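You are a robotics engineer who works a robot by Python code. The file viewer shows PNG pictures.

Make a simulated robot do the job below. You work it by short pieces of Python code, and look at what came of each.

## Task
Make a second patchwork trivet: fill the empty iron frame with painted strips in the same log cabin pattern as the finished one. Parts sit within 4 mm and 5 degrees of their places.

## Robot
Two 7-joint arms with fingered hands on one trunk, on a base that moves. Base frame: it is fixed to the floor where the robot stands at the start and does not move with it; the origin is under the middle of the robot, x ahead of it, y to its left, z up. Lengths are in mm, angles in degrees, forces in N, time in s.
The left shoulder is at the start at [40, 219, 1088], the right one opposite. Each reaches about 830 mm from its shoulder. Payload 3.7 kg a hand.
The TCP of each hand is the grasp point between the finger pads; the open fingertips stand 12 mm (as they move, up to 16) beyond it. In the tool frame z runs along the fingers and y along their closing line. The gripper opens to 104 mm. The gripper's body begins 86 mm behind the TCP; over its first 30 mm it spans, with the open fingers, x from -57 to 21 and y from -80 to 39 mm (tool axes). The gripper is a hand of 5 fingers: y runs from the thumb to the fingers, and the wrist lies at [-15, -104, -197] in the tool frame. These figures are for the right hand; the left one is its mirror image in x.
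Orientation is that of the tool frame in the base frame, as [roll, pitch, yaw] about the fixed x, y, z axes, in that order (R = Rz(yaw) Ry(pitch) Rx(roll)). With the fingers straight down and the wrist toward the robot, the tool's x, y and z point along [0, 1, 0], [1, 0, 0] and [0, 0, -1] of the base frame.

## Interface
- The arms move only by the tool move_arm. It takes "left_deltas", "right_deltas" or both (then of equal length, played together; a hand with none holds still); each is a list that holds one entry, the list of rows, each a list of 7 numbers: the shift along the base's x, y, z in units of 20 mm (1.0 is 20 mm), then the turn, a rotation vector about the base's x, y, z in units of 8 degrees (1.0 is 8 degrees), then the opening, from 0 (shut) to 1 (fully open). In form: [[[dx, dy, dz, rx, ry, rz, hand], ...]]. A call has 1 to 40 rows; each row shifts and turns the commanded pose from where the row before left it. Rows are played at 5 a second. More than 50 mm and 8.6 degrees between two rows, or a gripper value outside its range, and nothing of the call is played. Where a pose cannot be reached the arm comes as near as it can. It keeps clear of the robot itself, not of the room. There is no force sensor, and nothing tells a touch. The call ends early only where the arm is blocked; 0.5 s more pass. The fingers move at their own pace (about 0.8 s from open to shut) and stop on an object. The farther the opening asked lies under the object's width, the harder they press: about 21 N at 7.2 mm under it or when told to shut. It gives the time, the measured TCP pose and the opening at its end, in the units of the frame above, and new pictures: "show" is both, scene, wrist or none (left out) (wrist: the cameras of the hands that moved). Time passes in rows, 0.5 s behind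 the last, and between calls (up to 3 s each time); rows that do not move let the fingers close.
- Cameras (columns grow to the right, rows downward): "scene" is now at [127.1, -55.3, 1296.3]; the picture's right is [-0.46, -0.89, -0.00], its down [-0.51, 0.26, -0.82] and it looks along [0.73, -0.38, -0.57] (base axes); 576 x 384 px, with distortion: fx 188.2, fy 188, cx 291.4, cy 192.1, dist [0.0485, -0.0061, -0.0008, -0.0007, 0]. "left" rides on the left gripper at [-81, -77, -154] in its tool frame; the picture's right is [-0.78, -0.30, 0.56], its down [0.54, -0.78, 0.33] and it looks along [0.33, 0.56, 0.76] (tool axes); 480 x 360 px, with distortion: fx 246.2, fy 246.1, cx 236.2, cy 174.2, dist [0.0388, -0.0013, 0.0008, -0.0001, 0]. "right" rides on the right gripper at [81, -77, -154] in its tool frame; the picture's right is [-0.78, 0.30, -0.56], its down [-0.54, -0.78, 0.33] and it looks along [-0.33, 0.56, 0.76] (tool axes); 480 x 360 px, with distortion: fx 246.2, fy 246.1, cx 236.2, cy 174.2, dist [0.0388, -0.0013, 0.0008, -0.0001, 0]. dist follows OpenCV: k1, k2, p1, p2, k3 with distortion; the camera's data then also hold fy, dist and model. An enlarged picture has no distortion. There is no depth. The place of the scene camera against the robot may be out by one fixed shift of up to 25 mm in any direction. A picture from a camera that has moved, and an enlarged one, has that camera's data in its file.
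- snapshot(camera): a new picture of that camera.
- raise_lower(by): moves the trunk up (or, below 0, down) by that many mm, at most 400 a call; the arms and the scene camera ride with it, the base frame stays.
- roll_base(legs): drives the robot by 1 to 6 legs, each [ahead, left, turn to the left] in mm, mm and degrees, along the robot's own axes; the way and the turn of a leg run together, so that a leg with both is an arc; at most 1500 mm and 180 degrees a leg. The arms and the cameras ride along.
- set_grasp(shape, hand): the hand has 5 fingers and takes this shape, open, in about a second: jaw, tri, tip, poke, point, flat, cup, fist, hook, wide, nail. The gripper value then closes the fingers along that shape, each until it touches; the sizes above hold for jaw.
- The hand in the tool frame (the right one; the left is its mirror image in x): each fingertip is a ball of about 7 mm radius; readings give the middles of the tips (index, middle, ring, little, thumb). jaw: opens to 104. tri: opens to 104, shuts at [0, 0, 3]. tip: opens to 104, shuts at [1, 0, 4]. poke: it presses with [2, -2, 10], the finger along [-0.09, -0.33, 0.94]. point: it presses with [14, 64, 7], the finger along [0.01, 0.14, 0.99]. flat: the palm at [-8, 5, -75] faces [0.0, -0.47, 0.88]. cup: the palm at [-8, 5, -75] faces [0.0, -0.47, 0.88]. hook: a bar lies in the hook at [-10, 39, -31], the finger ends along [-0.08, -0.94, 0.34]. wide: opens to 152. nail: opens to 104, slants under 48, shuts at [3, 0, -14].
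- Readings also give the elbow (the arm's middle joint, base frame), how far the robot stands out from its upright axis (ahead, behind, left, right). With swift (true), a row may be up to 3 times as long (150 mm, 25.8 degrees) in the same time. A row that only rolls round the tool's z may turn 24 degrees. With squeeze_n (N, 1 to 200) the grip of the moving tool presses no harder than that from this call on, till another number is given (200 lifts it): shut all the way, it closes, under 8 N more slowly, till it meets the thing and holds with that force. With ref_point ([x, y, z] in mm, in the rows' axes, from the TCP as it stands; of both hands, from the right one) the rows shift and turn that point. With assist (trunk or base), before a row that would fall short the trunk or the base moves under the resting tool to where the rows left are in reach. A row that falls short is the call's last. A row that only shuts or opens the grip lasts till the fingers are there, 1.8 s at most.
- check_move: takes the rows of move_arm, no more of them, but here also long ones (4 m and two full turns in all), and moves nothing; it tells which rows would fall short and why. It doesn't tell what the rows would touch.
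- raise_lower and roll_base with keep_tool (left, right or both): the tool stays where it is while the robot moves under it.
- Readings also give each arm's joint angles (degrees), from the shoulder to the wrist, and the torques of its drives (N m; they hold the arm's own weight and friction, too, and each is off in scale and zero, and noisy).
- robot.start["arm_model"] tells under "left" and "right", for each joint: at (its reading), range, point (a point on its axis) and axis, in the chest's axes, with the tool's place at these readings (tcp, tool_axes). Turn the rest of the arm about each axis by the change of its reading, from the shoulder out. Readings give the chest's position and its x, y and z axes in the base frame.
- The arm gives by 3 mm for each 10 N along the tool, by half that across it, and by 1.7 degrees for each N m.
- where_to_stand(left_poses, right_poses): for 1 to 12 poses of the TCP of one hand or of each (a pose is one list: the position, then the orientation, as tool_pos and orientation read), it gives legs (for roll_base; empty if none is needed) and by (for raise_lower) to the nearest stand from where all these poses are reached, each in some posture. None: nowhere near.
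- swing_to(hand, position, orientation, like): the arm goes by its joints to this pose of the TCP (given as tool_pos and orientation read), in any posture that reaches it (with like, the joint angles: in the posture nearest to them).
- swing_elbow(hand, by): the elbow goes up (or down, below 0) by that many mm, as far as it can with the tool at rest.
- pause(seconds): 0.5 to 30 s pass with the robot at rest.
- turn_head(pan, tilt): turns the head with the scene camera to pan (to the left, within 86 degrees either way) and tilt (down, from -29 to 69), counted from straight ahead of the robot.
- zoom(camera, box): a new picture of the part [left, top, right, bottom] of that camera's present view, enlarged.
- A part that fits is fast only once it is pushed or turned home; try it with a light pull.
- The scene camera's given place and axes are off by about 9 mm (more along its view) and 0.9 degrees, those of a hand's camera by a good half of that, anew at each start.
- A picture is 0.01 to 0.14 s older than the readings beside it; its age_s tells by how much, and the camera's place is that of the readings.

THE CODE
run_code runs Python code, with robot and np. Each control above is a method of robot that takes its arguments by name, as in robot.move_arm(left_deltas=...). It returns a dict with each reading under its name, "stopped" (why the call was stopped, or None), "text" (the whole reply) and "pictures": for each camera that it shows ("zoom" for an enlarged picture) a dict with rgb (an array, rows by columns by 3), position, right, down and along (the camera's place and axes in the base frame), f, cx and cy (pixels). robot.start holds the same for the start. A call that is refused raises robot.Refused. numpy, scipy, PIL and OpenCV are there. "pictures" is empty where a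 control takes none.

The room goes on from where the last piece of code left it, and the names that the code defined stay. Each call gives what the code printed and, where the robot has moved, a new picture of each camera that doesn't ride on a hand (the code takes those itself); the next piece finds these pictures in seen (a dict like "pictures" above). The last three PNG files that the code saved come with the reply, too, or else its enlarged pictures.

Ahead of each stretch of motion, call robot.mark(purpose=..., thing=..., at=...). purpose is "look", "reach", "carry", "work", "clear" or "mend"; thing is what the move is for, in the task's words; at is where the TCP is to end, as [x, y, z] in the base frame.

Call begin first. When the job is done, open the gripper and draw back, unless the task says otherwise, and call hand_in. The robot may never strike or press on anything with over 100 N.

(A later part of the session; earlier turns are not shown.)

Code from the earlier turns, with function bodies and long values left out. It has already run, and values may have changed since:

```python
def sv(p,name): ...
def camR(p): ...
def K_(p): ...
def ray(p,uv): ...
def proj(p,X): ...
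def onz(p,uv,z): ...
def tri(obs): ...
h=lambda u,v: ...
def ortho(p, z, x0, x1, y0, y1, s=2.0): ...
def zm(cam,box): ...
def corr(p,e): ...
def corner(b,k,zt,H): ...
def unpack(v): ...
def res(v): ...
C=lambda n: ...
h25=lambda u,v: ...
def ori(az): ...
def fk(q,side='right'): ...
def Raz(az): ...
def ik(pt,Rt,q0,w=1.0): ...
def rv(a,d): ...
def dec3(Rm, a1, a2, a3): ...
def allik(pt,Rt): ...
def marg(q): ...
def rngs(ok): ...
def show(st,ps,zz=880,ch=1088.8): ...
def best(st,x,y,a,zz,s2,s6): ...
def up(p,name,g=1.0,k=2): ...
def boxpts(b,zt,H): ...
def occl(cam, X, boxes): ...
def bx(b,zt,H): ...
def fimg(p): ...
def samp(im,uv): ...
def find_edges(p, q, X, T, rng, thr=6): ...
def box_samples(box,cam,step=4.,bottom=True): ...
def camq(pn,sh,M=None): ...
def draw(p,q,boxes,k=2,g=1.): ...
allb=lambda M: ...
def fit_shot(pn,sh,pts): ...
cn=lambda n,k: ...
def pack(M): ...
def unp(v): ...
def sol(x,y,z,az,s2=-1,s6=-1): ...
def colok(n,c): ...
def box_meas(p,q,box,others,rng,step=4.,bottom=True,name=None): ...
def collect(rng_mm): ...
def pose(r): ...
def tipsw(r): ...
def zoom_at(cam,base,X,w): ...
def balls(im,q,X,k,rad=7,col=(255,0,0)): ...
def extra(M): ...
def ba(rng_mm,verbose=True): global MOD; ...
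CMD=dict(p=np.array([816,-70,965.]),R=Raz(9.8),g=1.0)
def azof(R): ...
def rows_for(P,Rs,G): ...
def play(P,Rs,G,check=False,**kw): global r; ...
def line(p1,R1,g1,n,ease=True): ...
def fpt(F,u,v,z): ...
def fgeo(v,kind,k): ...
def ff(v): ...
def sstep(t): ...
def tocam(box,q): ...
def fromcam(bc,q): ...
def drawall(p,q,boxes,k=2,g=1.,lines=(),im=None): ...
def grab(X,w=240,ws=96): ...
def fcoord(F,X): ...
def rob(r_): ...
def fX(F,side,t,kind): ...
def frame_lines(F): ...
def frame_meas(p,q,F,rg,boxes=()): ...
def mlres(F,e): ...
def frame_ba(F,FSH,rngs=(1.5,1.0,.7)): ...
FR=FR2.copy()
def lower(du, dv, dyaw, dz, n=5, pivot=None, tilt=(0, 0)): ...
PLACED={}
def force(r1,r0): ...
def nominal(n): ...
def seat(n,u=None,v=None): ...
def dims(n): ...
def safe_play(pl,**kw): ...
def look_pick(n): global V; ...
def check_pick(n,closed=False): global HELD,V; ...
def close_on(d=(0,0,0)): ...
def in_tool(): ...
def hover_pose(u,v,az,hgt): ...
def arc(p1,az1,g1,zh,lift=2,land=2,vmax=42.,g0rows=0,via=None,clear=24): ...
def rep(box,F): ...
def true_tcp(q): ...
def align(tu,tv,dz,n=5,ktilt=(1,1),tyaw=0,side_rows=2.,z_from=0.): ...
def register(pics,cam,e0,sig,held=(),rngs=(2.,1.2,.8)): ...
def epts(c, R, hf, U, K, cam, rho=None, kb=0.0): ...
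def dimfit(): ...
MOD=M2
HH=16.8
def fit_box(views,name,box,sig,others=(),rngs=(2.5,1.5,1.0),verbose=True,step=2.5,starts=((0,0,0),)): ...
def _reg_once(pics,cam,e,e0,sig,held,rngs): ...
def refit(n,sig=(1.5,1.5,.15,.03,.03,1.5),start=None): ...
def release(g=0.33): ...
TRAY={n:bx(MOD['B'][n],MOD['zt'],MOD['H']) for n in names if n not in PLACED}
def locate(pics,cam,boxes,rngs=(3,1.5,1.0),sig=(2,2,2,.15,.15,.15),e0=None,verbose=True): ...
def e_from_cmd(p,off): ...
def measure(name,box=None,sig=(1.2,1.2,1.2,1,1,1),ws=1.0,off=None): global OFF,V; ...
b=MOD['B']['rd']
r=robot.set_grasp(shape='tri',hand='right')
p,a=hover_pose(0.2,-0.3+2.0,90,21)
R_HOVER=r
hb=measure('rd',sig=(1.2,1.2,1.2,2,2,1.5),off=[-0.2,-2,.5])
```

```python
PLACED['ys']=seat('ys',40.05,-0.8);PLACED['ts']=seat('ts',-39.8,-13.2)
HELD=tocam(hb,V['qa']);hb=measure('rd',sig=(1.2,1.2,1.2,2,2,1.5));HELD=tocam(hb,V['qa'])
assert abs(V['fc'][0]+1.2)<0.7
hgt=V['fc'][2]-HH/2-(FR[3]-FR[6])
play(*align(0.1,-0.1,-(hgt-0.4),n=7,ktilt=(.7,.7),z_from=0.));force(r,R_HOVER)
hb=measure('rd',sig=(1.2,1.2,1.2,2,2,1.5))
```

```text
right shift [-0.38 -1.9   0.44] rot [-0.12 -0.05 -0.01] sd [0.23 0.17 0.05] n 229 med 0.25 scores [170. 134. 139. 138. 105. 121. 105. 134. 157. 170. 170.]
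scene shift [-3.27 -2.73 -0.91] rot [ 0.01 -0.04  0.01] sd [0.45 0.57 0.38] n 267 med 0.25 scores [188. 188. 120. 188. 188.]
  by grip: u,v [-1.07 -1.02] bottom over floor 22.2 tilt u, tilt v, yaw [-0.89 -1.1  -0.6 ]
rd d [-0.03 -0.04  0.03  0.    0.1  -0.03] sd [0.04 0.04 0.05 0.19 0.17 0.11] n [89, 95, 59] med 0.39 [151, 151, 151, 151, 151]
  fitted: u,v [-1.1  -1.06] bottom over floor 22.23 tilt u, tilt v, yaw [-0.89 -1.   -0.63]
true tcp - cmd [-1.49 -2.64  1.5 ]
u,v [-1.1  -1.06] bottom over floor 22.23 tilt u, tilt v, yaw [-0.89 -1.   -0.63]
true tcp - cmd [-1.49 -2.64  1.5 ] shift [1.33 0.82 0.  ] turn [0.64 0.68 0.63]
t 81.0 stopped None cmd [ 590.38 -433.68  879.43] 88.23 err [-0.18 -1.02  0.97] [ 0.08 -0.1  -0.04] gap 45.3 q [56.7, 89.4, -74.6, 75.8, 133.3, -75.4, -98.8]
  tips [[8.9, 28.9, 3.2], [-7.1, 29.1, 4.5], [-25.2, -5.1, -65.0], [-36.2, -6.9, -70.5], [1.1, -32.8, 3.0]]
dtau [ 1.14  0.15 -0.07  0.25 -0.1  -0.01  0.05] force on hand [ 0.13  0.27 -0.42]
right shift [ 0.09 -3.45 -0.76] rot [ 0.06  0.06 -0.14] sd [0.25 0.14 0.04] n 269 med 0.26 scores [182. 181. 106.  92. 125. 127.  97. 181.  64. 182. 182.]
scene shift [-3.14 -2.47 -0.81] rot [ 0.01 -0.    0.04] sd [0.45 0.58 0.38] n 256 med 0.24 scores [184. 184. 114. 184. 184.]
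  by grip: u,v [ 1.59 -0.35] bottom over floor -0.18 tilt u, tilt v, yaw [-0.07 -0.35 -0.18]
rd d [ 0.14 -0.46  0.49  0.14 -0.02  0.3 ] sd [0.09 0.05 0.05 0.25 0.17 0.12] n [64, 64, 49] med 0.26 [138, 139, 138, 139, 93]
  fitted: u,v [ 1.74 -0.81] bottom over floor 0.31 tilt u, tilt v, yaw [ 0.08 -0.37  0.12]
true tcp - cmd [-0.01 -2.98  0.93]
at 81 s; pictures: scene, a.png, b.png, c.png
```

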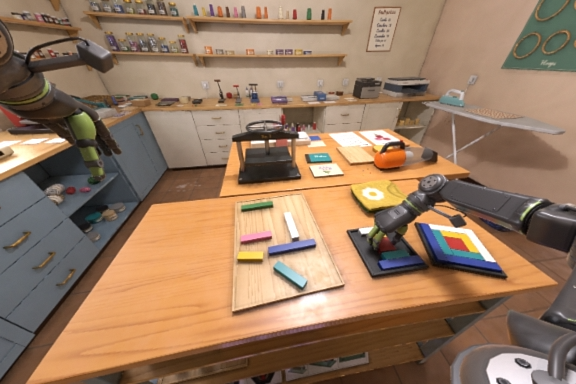

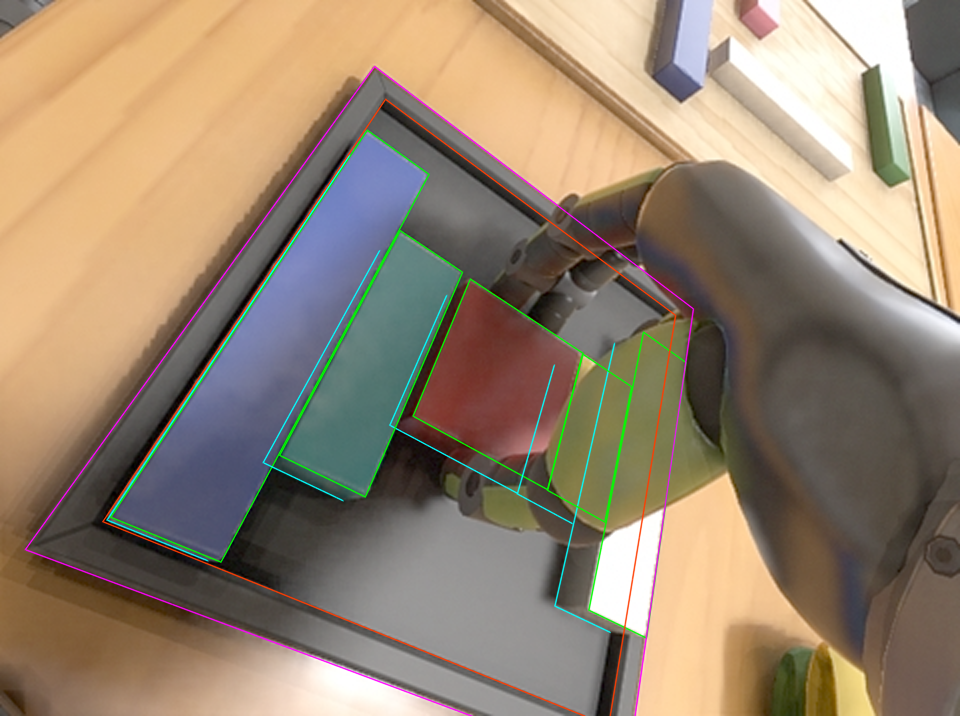

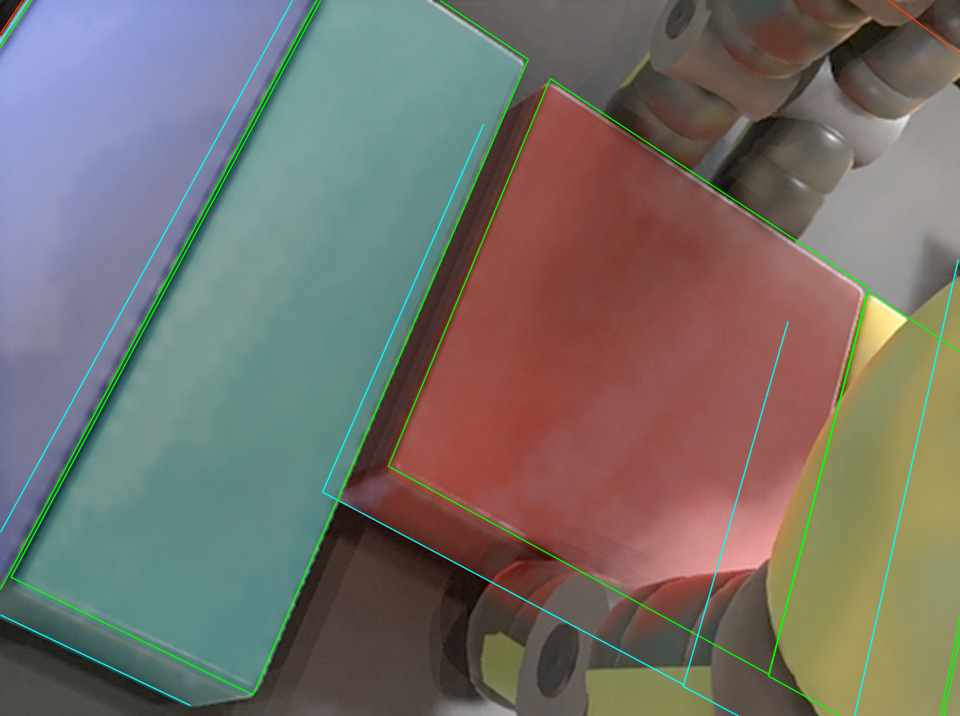

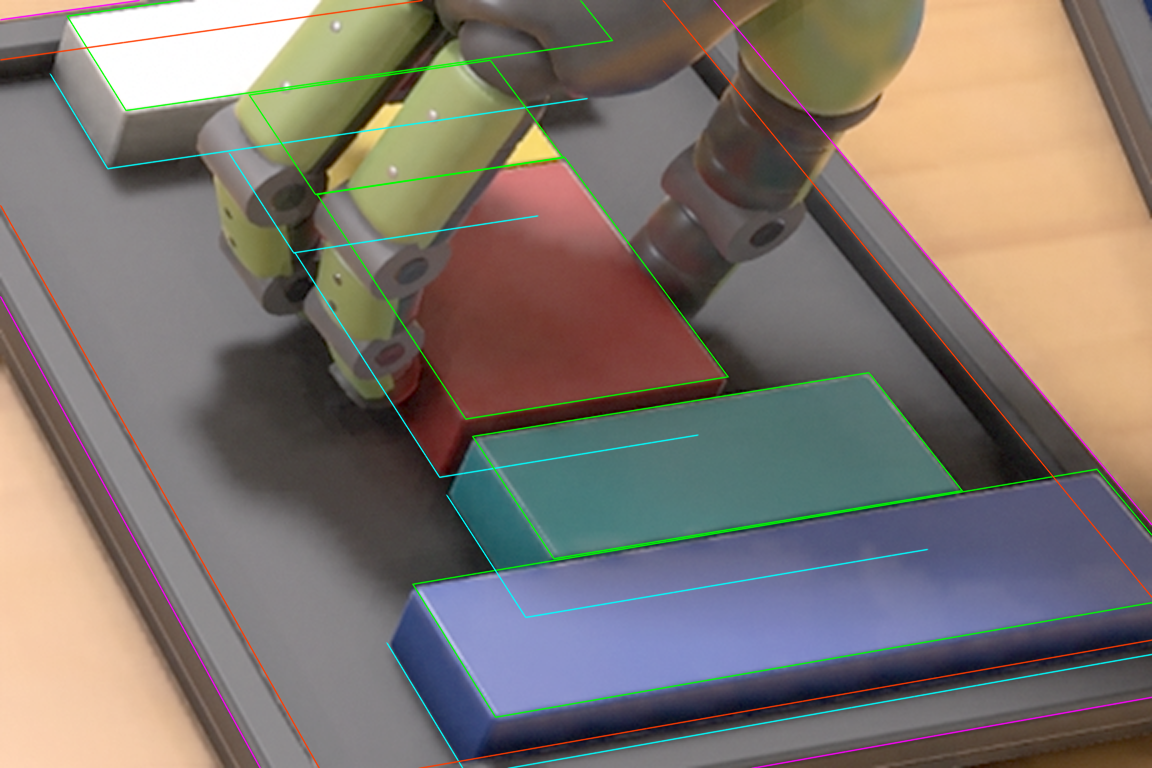

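```python
P,Rs,G=lower(-1.5,0.6,0,0,n=2);P+=[P[-1]]*2;Rs+=[Rs[-1]]*2;G+=[0,0.58]
play(P,Rs,G)
hb=measure('rd',box=seat('rd',0.2,-.5),sig=(1.5,1.5,.5,.3,.3,1.5));refit('rd',start=hb)
```

```text
t 82.9 stopped None cmd [ 588.9  -433.02  879.43] 88.23 err [ 0.1   0.52 -0.03] [ 0.08 -0.   -0.04] gap 61.2 q [56.5, 89.6, -74.7, 76.3, 133.4, -75.0, -98.8]
  tips [[8.9, 36.7, 3.9], [-8.1, 36.3, 3.7], [-24.5, -6.0, -57.2], [-37.1, -7.2, -65.7], [-0.5, -38.1, 2.9]]
right shift [ 0.41 -2.66 -0.78] rot [ 0.01  0.08 -0.09] sd [0.23 0.14 0.04] n 258 med 0.27 scores [175. 162. 182. 139. 131. 162. 124. 119. 181. 174. 174.]
scene shift [-3.27 -2.45 -0.65] rot [ 0.01 -0.01  0.05] sd [0.46 0.59 0.39] n 253 med 0.26 scores [178. 178. 108. 178. 178.]
rd d [ 0.96  0.33  0.05 -0.25  0.31  0.18] sd [0.07 0.04 0.05 0.17 0.13 0.12] n [73, 75, 60] med 0.4 [78, 77, 78, 133, 79]
  fitted: u,v [ 1.15 -0.14] bottom over floor 0.05 tilt u, tilt v, yaw [-0.27  0.3   0.18]
true tcp - cmd [ 0.31 -2.29 -0.55]
rd d [-0.05 -0.08  0.19 -0.01  0.01  0.32] sd [0.07 0.04 0.06 0.03 0.03 0.14] n [0, 0, 0, 0, 52, 19, 0, 56] med 0.45 [73]
u,v [ 1.1  -0.22] bottom over floor 0.19 tilt u, tilt v, yaw [-0.01  0.01  0.32]
at 83 s; pictures: scene, a.png, b.png, c.png
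```

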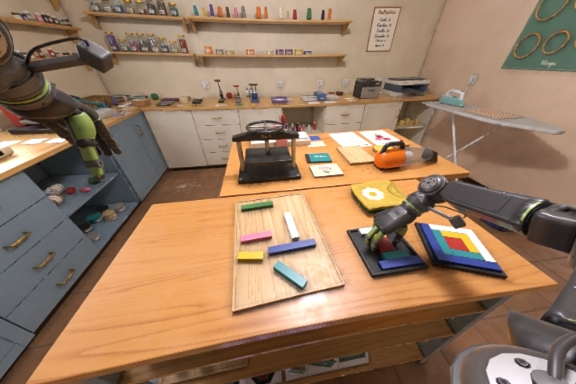

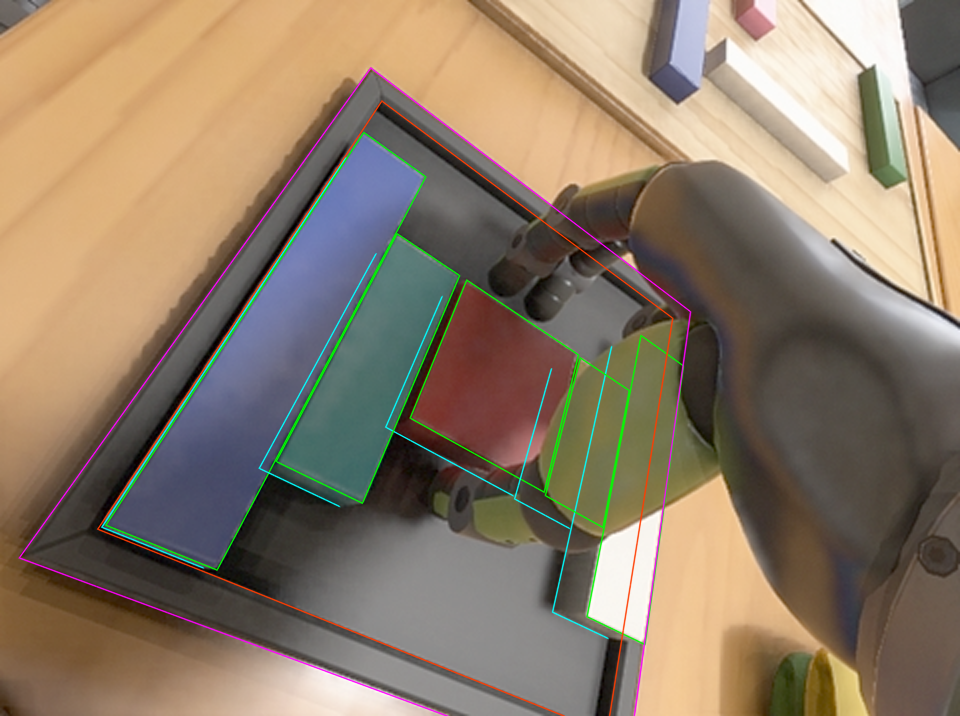

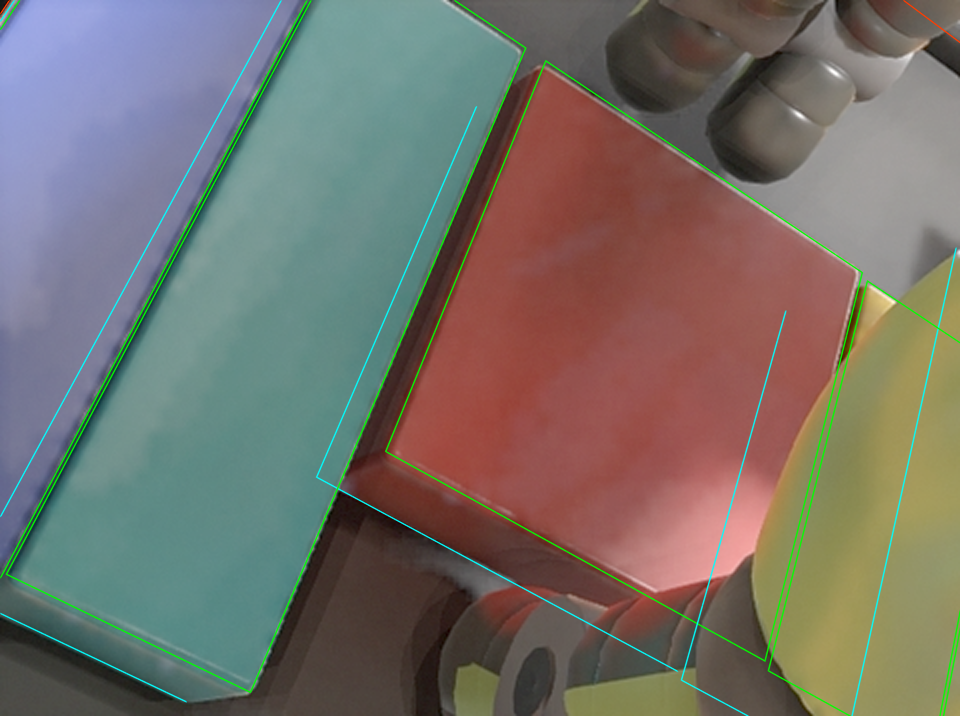

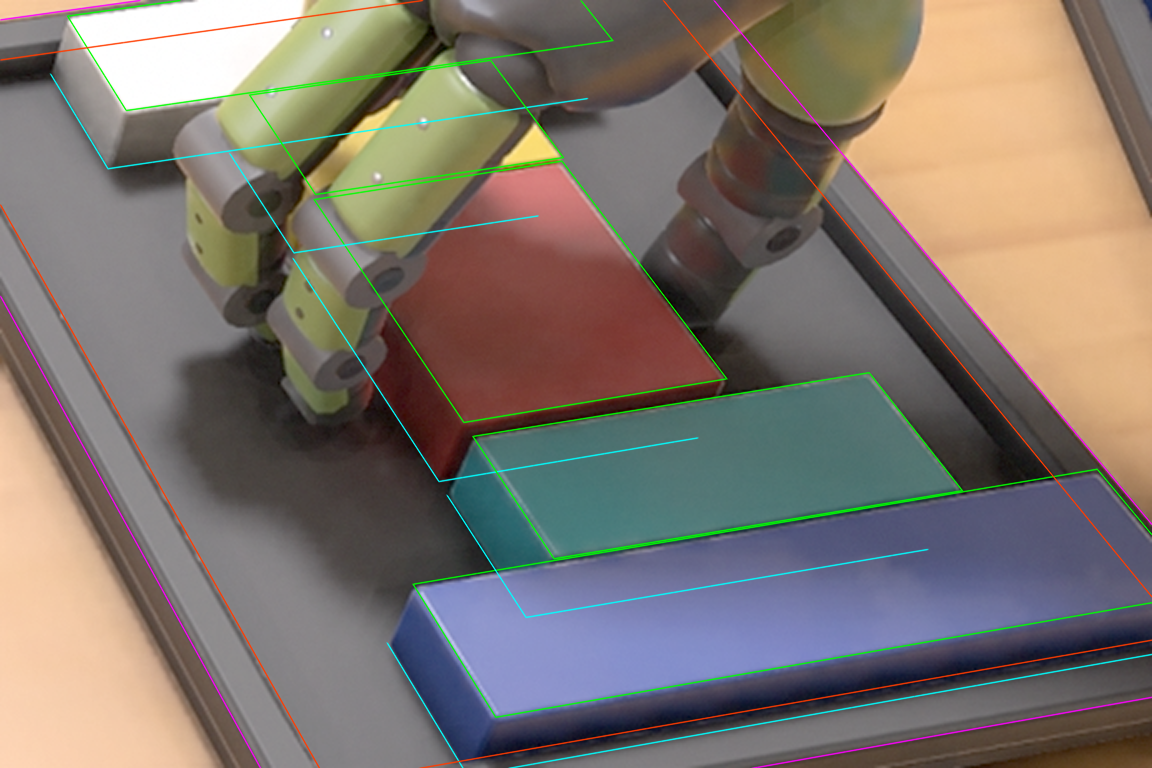

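```python
TRAY.pop('rd');b=MOD['B']['wl']
robot.mark(purpose="reach",thing="long white strip",at=[b[0],b[1],884])
safe_play(arc([b[0]-0.3,b[1]+2.0,884.0],b[2]+90,0.35,928,g0rows=2))
check_pick('wl')
```

```text
t 86.4 stopped None cmd [ 738.07 -156.37  884.  ] 92.3 err [ 1.93 -1.73  0.5 ] [ 0.2   0.01 -0.2 ] gap 35.9 q [70.3, 47.3, -71.0, 62.1, 111.1, -72.9, -70.8]
  tips [[8.8, 25.2, 4.4], [-8.5, 25.3, 4.7], [-24.8, -7.0, -54.9], [-35.4, -8.1, -62.3], [-0.3, -26.3, 3.1]]
right shift [-1.07 -1.44  0.08] rot [ 0.15  0.01 -0.04] n 307 med 0.33
scene shift [-3.35 -1.83 -0.05] rot [-0.01  0.02  0.  ] n 433 med 0.13
true tcp [ 739.29 -159.02  884.2 ] vs cmd [ 1.23 -2.65  0.2 ] piece in tool [0.9  0.68 1.6 ]
at 86 s; pictures: scene, a.png, b.png, c.png
```

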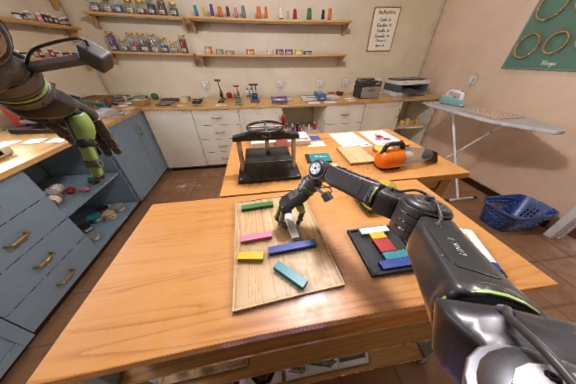

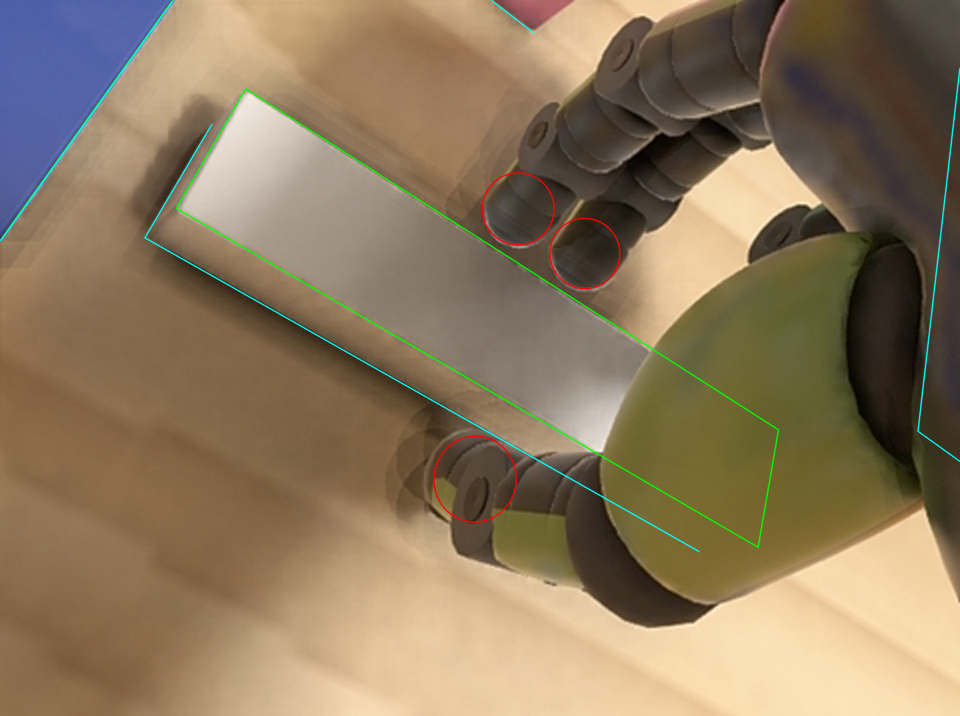

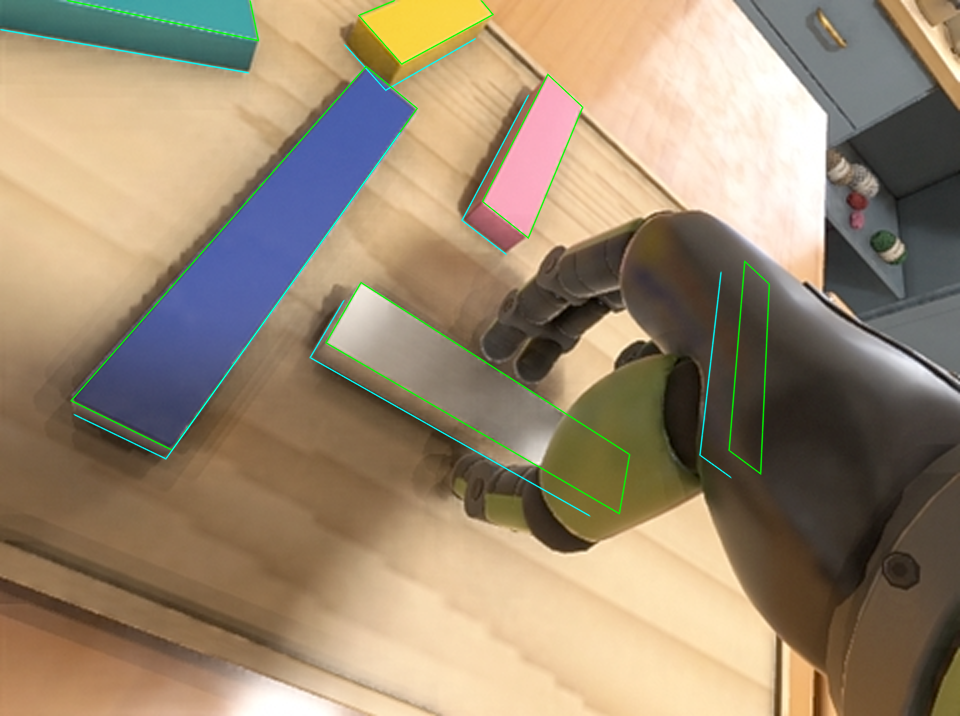

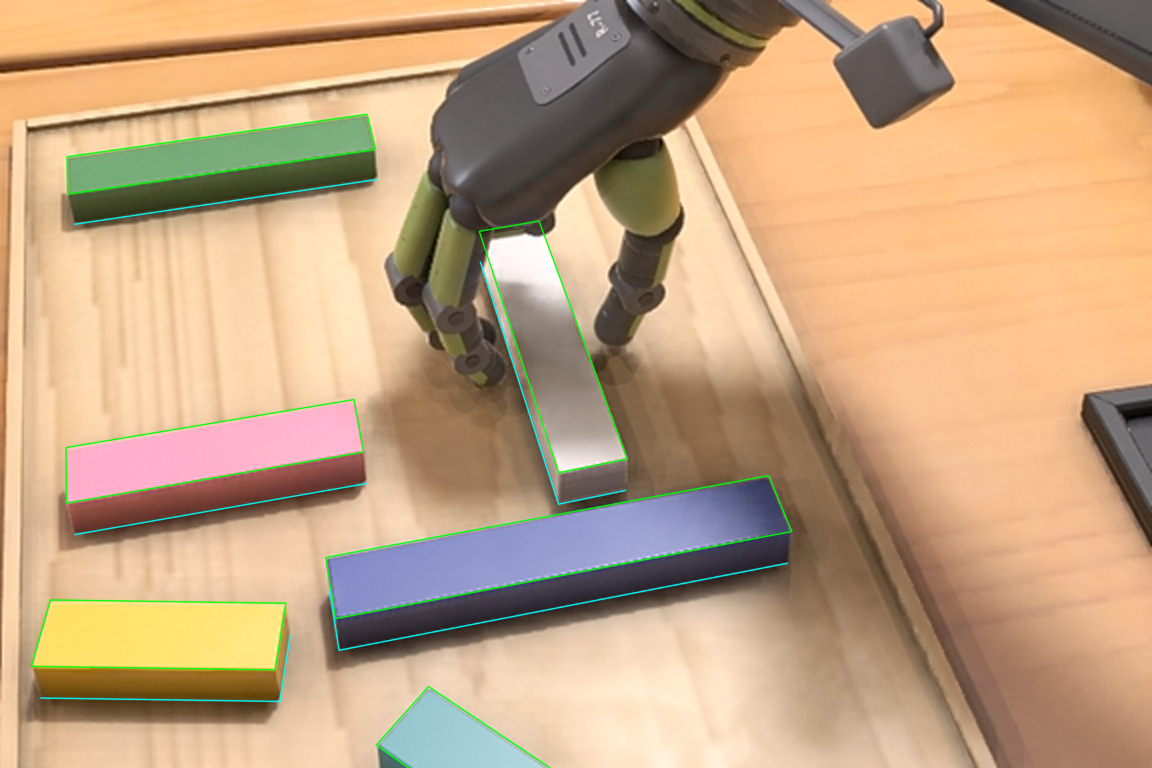

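```python
close_on();check_pick('wl',True)
assert 17<r['right_finger_gap']<26
p,a=hover_pose(17.5,-69+2.3,90,13.5);print(p,a)
robot.mark(purpose="carry",thing="long white strip",at=[float(p[0])-4.5,float(p[1])+3,885])
safe_play(arc(p,a,0.0,932,land=2,clear=14));R_HOVER=r
hb=measure('wl',sig=(1.2,1.2,1.2,1.5,1.5,1.5),off=[-0.2,-2.3,.3])
```

```text
t 87.5 stopped None cmd [ 738.07 -156.37  884.  ] 92.3 err [ 1.93 -1.93  0.7 ] [ 0.2   0.01 -0.2 ] gap 23.3 q [70.3, 47.3, -71.0, 62.2, 111.0, -72.8, -70.7]
  tips [[8.6, 17.0, 4.0], [-8.7, 17.4, 3.5], [-25.4, -7.0, -57.7], [-35.2, -7.5, -62.6], [0.0, -18.7, 2.2]]
right shift [-1.32 -1.12  0.21] rot [ 0.13 -0.03  0.01] n 250 med 0.32
scene shift [-3.57 -1.92  0.14] rot [-0.01  0.03  0.02] n 401 med 0.12
wl d [-0.95 -1.35  0.69  0.26  0.5  -0.03] sd [0.14 0.05 0.11 0.52 0.13 0.05] n [31, 56] med 0.3 [61]
true tcp [ 739.21 -158.97  884.48] vs cmd [ 1.14 -2.6   0.48] piece in tool [ 1.82 -0.68  1.19]
[ 605.69 -503.43  894.61] 87.97160584120638
t 91.5 stopped None cmd [ 605.69 -503.43  894.61] 87.97 err [ 1.11 -2.27  0.39] [ 0.3  -0.11 -0.17] gap 21.8 q [55.0, 84.4, -66.8, 55.4, 130.1, -88.6, -107.6]
  tips [[8.9, 17.6, 4.1], [-7.7, 17.2, 4.6], [-25.1, -4.4, -64.5], [-37.2, -6.1, -71.9], [0.0, -18.7, 2.2]]
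right shift [-0.96 -2.93 -0.08] rot [ 0.15  0.07 -0.07] sd [0.25 0.21 0.15] n 263 med 0.22 scores [176. 175. 102. 163. 179. 178. 179. 179. 178.  72. 178.]
scene shift [-3.31 -2.69 -0.93] rot [ 0.03 -0.02  0.05] sd [0.52 0.56 0.36] n 302 med 0.37 scores [189. 189. 107. 190. 190.]
  by grip: u,v [ 18.38 -70.35] bottom over floor 13.25 tilt u, tilt v, yaw [0.45 0.54 0.18]
wl d [ 0.93  0.22 -0.62 -2.53 -0.95  0.  ] sd [0.06 0.08 0.13 0.46 0.13 0.07] n [15, 15, 79] med 0.35 [73, 75, 76, 76, 74]
  fitted: u,v [ 19.3 -70.1] bottom over floor 12.63 tilt u, tilt v, yaw [-2.04 -0.5   0.18]
true tcp - cmd [ 0.75 -3.71 -0.25]
at 92 s; pictures: scene, a.png, b.png, c.png
```

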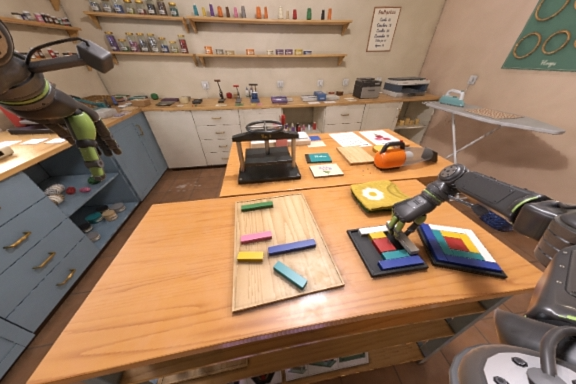

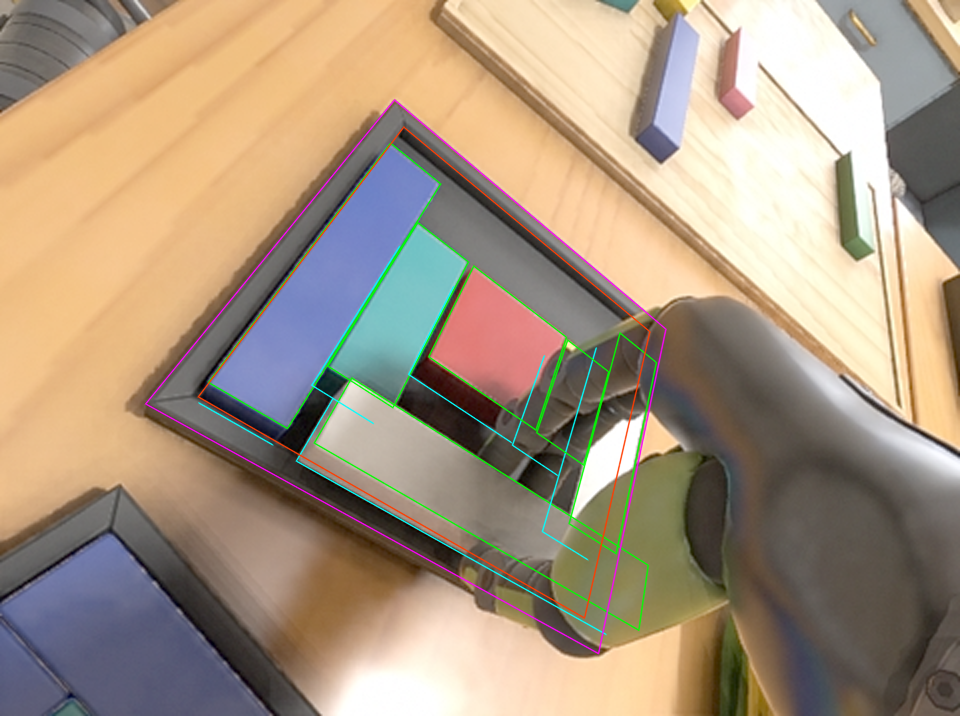

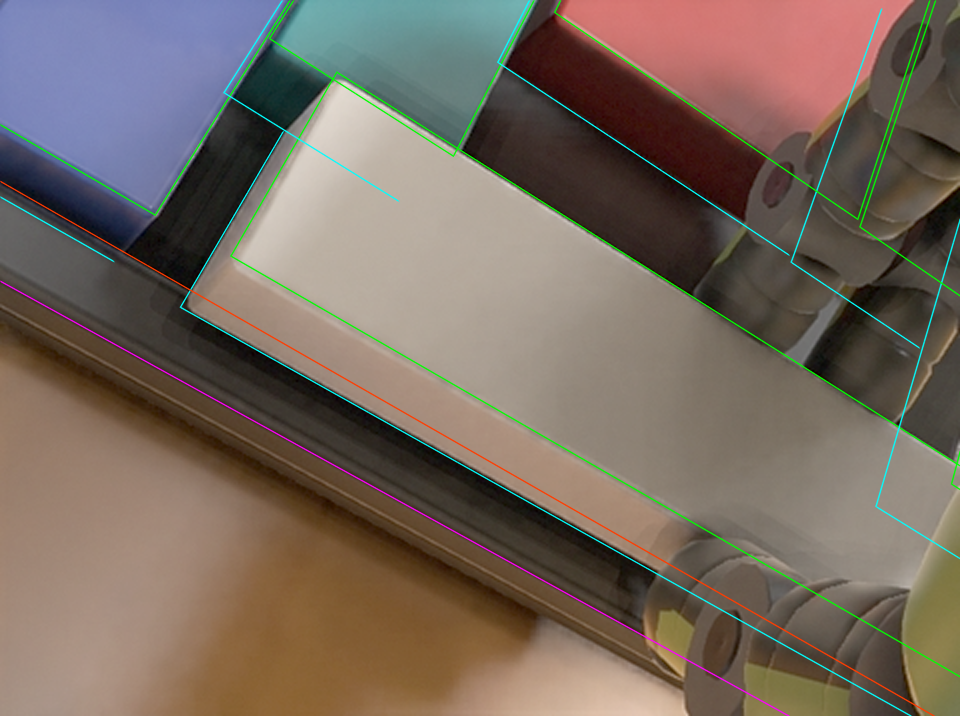

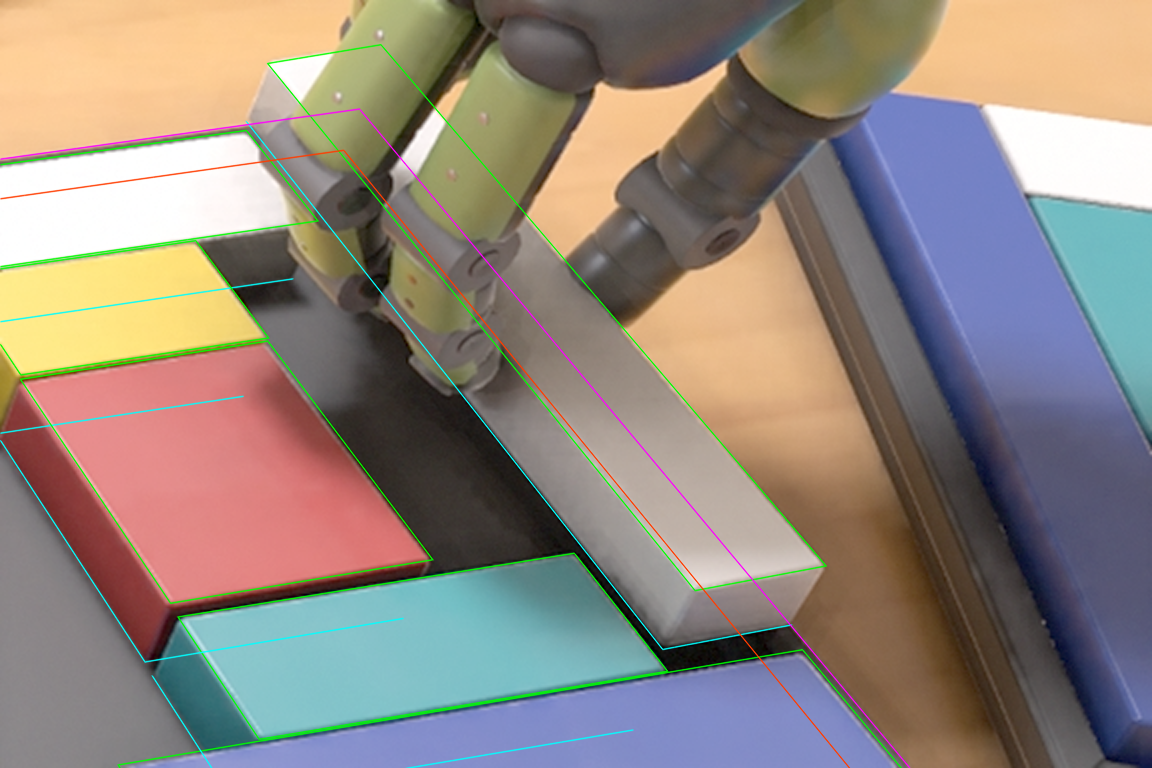

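```python
_colok=colok
def colok(n,c):
    if n[0]=='w':
        R_,G_,B_=c[...,0]+1,c[...,1]+1,c[...,2]+1;return (B_>0.64*R_)&(G_>0.78*R_)&(G_<1.06*R_)&(R_>62)&(B_<1.15*R_)
    return _colok(n,c)
HELD=tocam(hb,V['qa']);hb=measure('wl',sig=(1.2,1.2,1.2,1.5,1.5,1.5));HELD=tocam(hb,V['qa'])
hgt=V['fc'][2]-HH/2-(FR[3]-FR[6]);assert 11<hgt<15
play(*align(13.1,-65.5,-(hgt-10.3),n=3,ktilt=(.7,.7),side_rows=3.));force(r,R_HOVER)
hb=measure('wl',sig=(1.2,1.2,1.2,1.5,1.5,1.5))
```

```text
right shift [-0.74 -1.86 -1.96] rot [0.32 0.08 0.02] sd [0.22 0.21 0.16] n 270 med 0.27 scores [183. 116. 183. 183. 182. 181. 139. 183. 182. 182. 183.]
scene shift [-3.33 -2.65 -0.95] rot [ 0.03 -0.01  0.05] sd [0.52 0.56 0.37] n 302 med 0.38 scores [190. 190. 107. 190. 190.]
  by grip: u,v [ 19.19 -68.5 ] bottom over floor 10.87 tilt u, tilt v, yaw [-1.87 -0.41  0.2 ]
wl d [-0.22 -1.05  2.28  1.2  -0.13  0.15] sd [0.05 0.03 0.04 0.33 0.07 0.05] n [97, 97, 129] med 0.47 [192, 193, 191, 171, 192]
  fitted: u,v [ 19.02 -69.56] bottom over floor 13.15 tilt u, tilt v, yaw [-0.67 -0.51  0.34]
true tcp - cmd [ 0.72 -2.13 -2.01]
u,v [ 19.02 -69.56] bottom over floor 13.15 tilt u, tilt v, yaw [-0.67 -0.51  0.34]
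true tcp - cmd [ 0.72 -2.13 -2.01] shift [-5.71  4.19  0.  ] turn [ 0.48  0.34 -0.34]
t 92.6 stopped None cmd [ 599.98 -499.24  891.76] 87.63 err [-2.68 -1.16  0.74] [ 0.34  0.03 -0.14] gap 21.9 q [53.6, 85.9, -67.4, 58.0, 132.0, -87.1, -106.9]
  tips [[8.9, 17.6, 4.1], [-7.7, 17.2, 4.6], [-25.1, -4.4, -64.5], [-37.2, -6.1, -71.9], [1.6, -18.6, 3.2]]
dtau [-1.08  0.6   0.18  0.06  0.05 -0.07 -0.05] force on hand [ 0.25  0.07 -0.27]
right shift [ 0.88 -2.71 -1.2 ] rot [0.13 0.18 0.03] sd [0.24 0.21 0.16] n 263 med 0.27 scores [174.  41. 160. 174.  75. 112. 162.  43. 166. 165. 112.]
scene shift [-3.62 -2.47 -0.77] rot [ 0.04 -0.01  0.05] sd [0.53 0.57 0.37] n 301 med 0.4 scores [183. 183. 103. 183. 183.]
  by grip: u,v [ 11.93 -66.15] bottom over floor 12.74 tilt u, tilt v, yaw [-0.33 -0.06 -0.06]
wl d [ 0.35  1.01 -1.84 -0.14 -0.15 -0.12] sd [0.07 0.03 0.04 0.36 0.07 0.05] n [99, 97, 101] med 0.4 [185, 185, 185, 186, 184]
  fitted: u,v [ 12.24 -65.13] bottom over floor 10.9 tilt u, tilt v, yaw [-0.46 -0.21 -0.18]
true tcp - cmd [-0.46 -2.72  0.43]
at 93 s; pictures: scene, a.png, b.png, c.png
```

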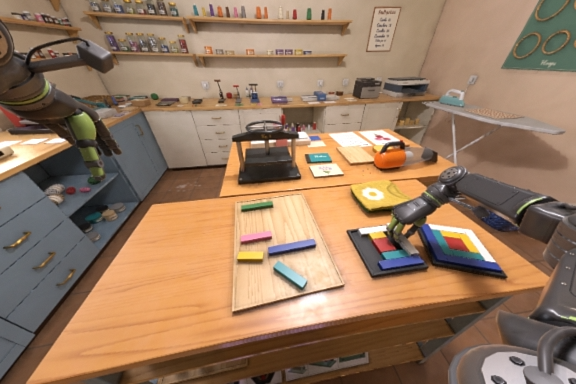

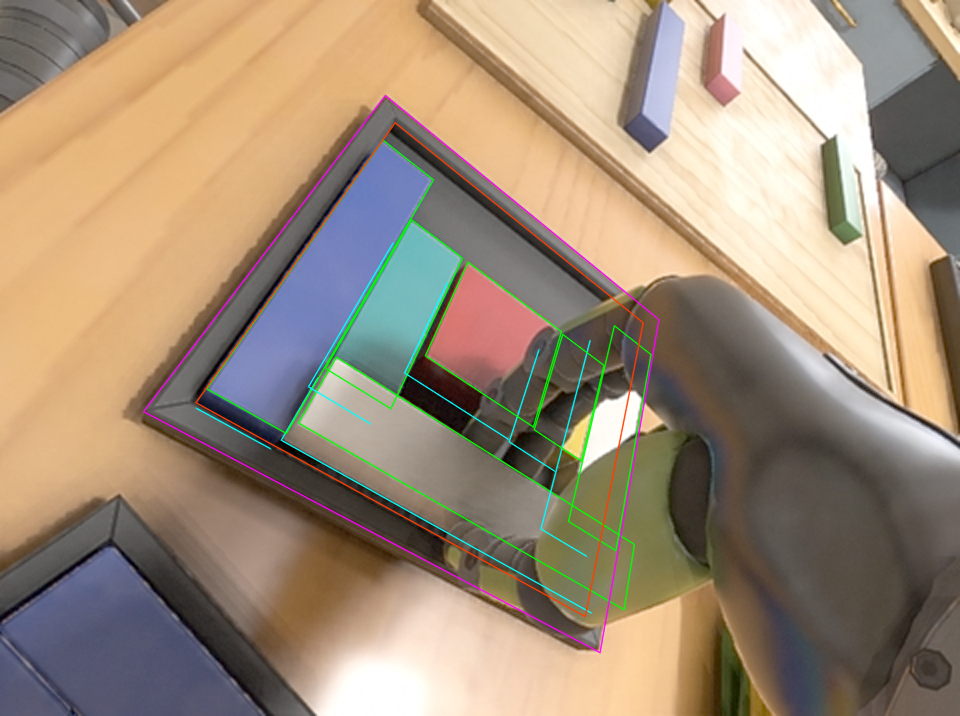

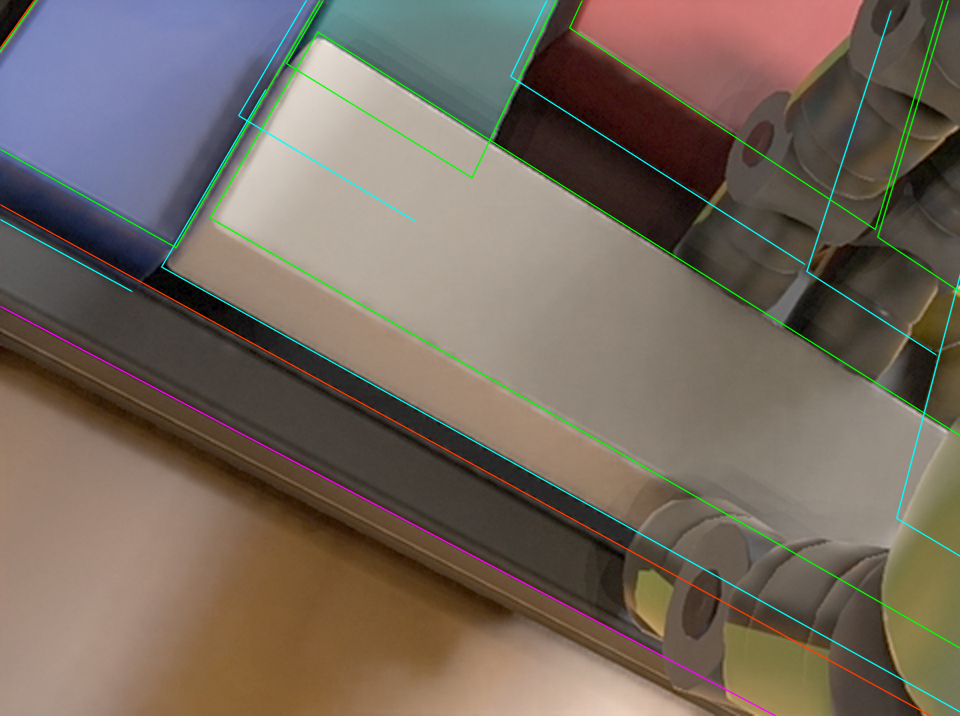

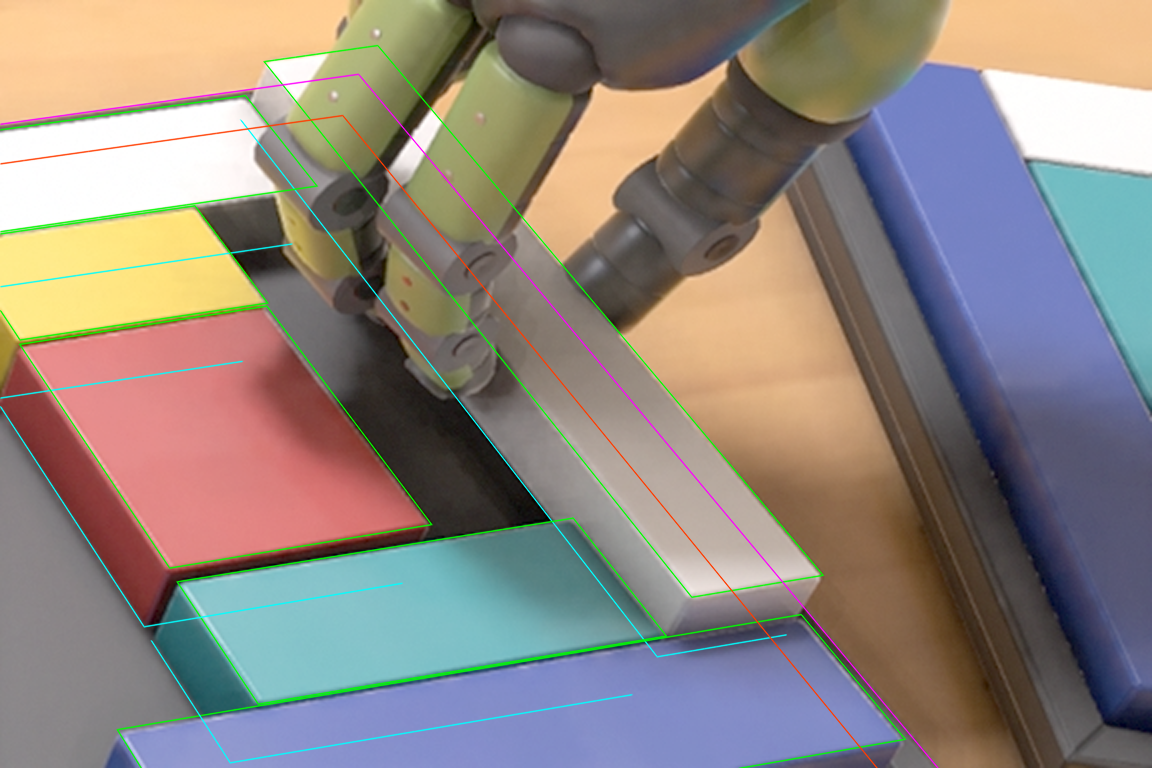

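```python
HELD=tocam(hb,V['qa'])
play(*align(12.9,-65.5,-6.5,n=4,ktilt=(0,.5),side_rows=3.));force(r,R_HOVER)
hb=measure('wl',sig=(1.2,1.2,1.2,1.5,1.5,1.5));refit('ws');refit('ts')
```

```text
u,v [ 12.24 -65.13] bottom over floor 10.9 tilt u, tilt v, yaw [-0.46 -0.21 -0.18]
true tcp - cmd [-0.46 -2.72  0.43] shift [ 0.66 -0.39  0.  ] turn [0.   0.1  0.18]
t 93.7 stopped None cmd [ 600.64 -499.63  885.26] 87.81 err [-0.64 -1.17  0.24] [ 0.24  0.03 -0.21] gap 21.9 q [53.1, 85.1, -67.6, 57.0, 131.9, -86.9, -107.7]
  tips [[8.9, 17.6, 4.1], [-7.7, 17.2, 4.6], [-25.1, -4.4, -64.5], [-37.2, -6.1, -71.9], [1.6, -18.6, 3.2]]
dtau [-0.54  0.2  -0.2  -1.27  0.06  0.02 -0.13] force on hand [-0.31  0.92 -0.27]
right shift [-0.61 -2.05 -1.19] rot [0.19 0.19 0.07] sd [0.22 0.21 0.17] n 256 med 0.22 scores [174. 174. 126. 170. 174. 170. 174. 174. 171. 171. 170.]
scene shift [-3.47 -2.67 -1.42] rot [ 0.05 -0.02  0.01] sd [0.52 0.56 0.38] n 300 med 0.34 scores [180. 180. 102. 180. 179.]
  by grip: u,v [ 13.38 -65.58] bottom over floor 4.13 tilt u, tilt v, yaw [-0.47 -0.15 -0.08]
wl d [-0.04 -0.09  0.25 -0.01 -0.06  0.14] sd [0.07 0.03 0.05 0.4  0.07 0.05] n [70, 68, 93] med 0.46 [127, 129, 127, 129, 127]
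  fitted: u,v [ 13.34 -65.67] bottom over floor 4.38 tilt u, tilt v, yaw [-0.47 -0.21  0.07]
true tcp - cmd [ 0.01 -2.82  0.16]
ws d [-0.12  0.82  0.02 -0.   -0.   -0.16] sd [0.12 0.13 0.14 0.03 0.03 0.07] n [0, 0, 0, 0, 6, 0, 0, 111] med 0.44 [67]
u,v [65.46 -0.6 ] bottom over floor 0.02 tilt u, tilt v, yaw [-0.   -0.   -0.16]
ts d [ 0.35 -0.01  0.   -0.01 -0.    0.05] sd [0.04 0.06 0.06 0.03 0.03 0.07] n [0, 0, 0, 12, 27, 0, 0, 62] med 0.36 [68]
u,v [-39.45 -13.19] bottom over floor 0.0 tilt u, tilt v, yaw [-0.01 -0.    0.05]
at 94 s; pictures: scene, a.png, b.png, c.png
```

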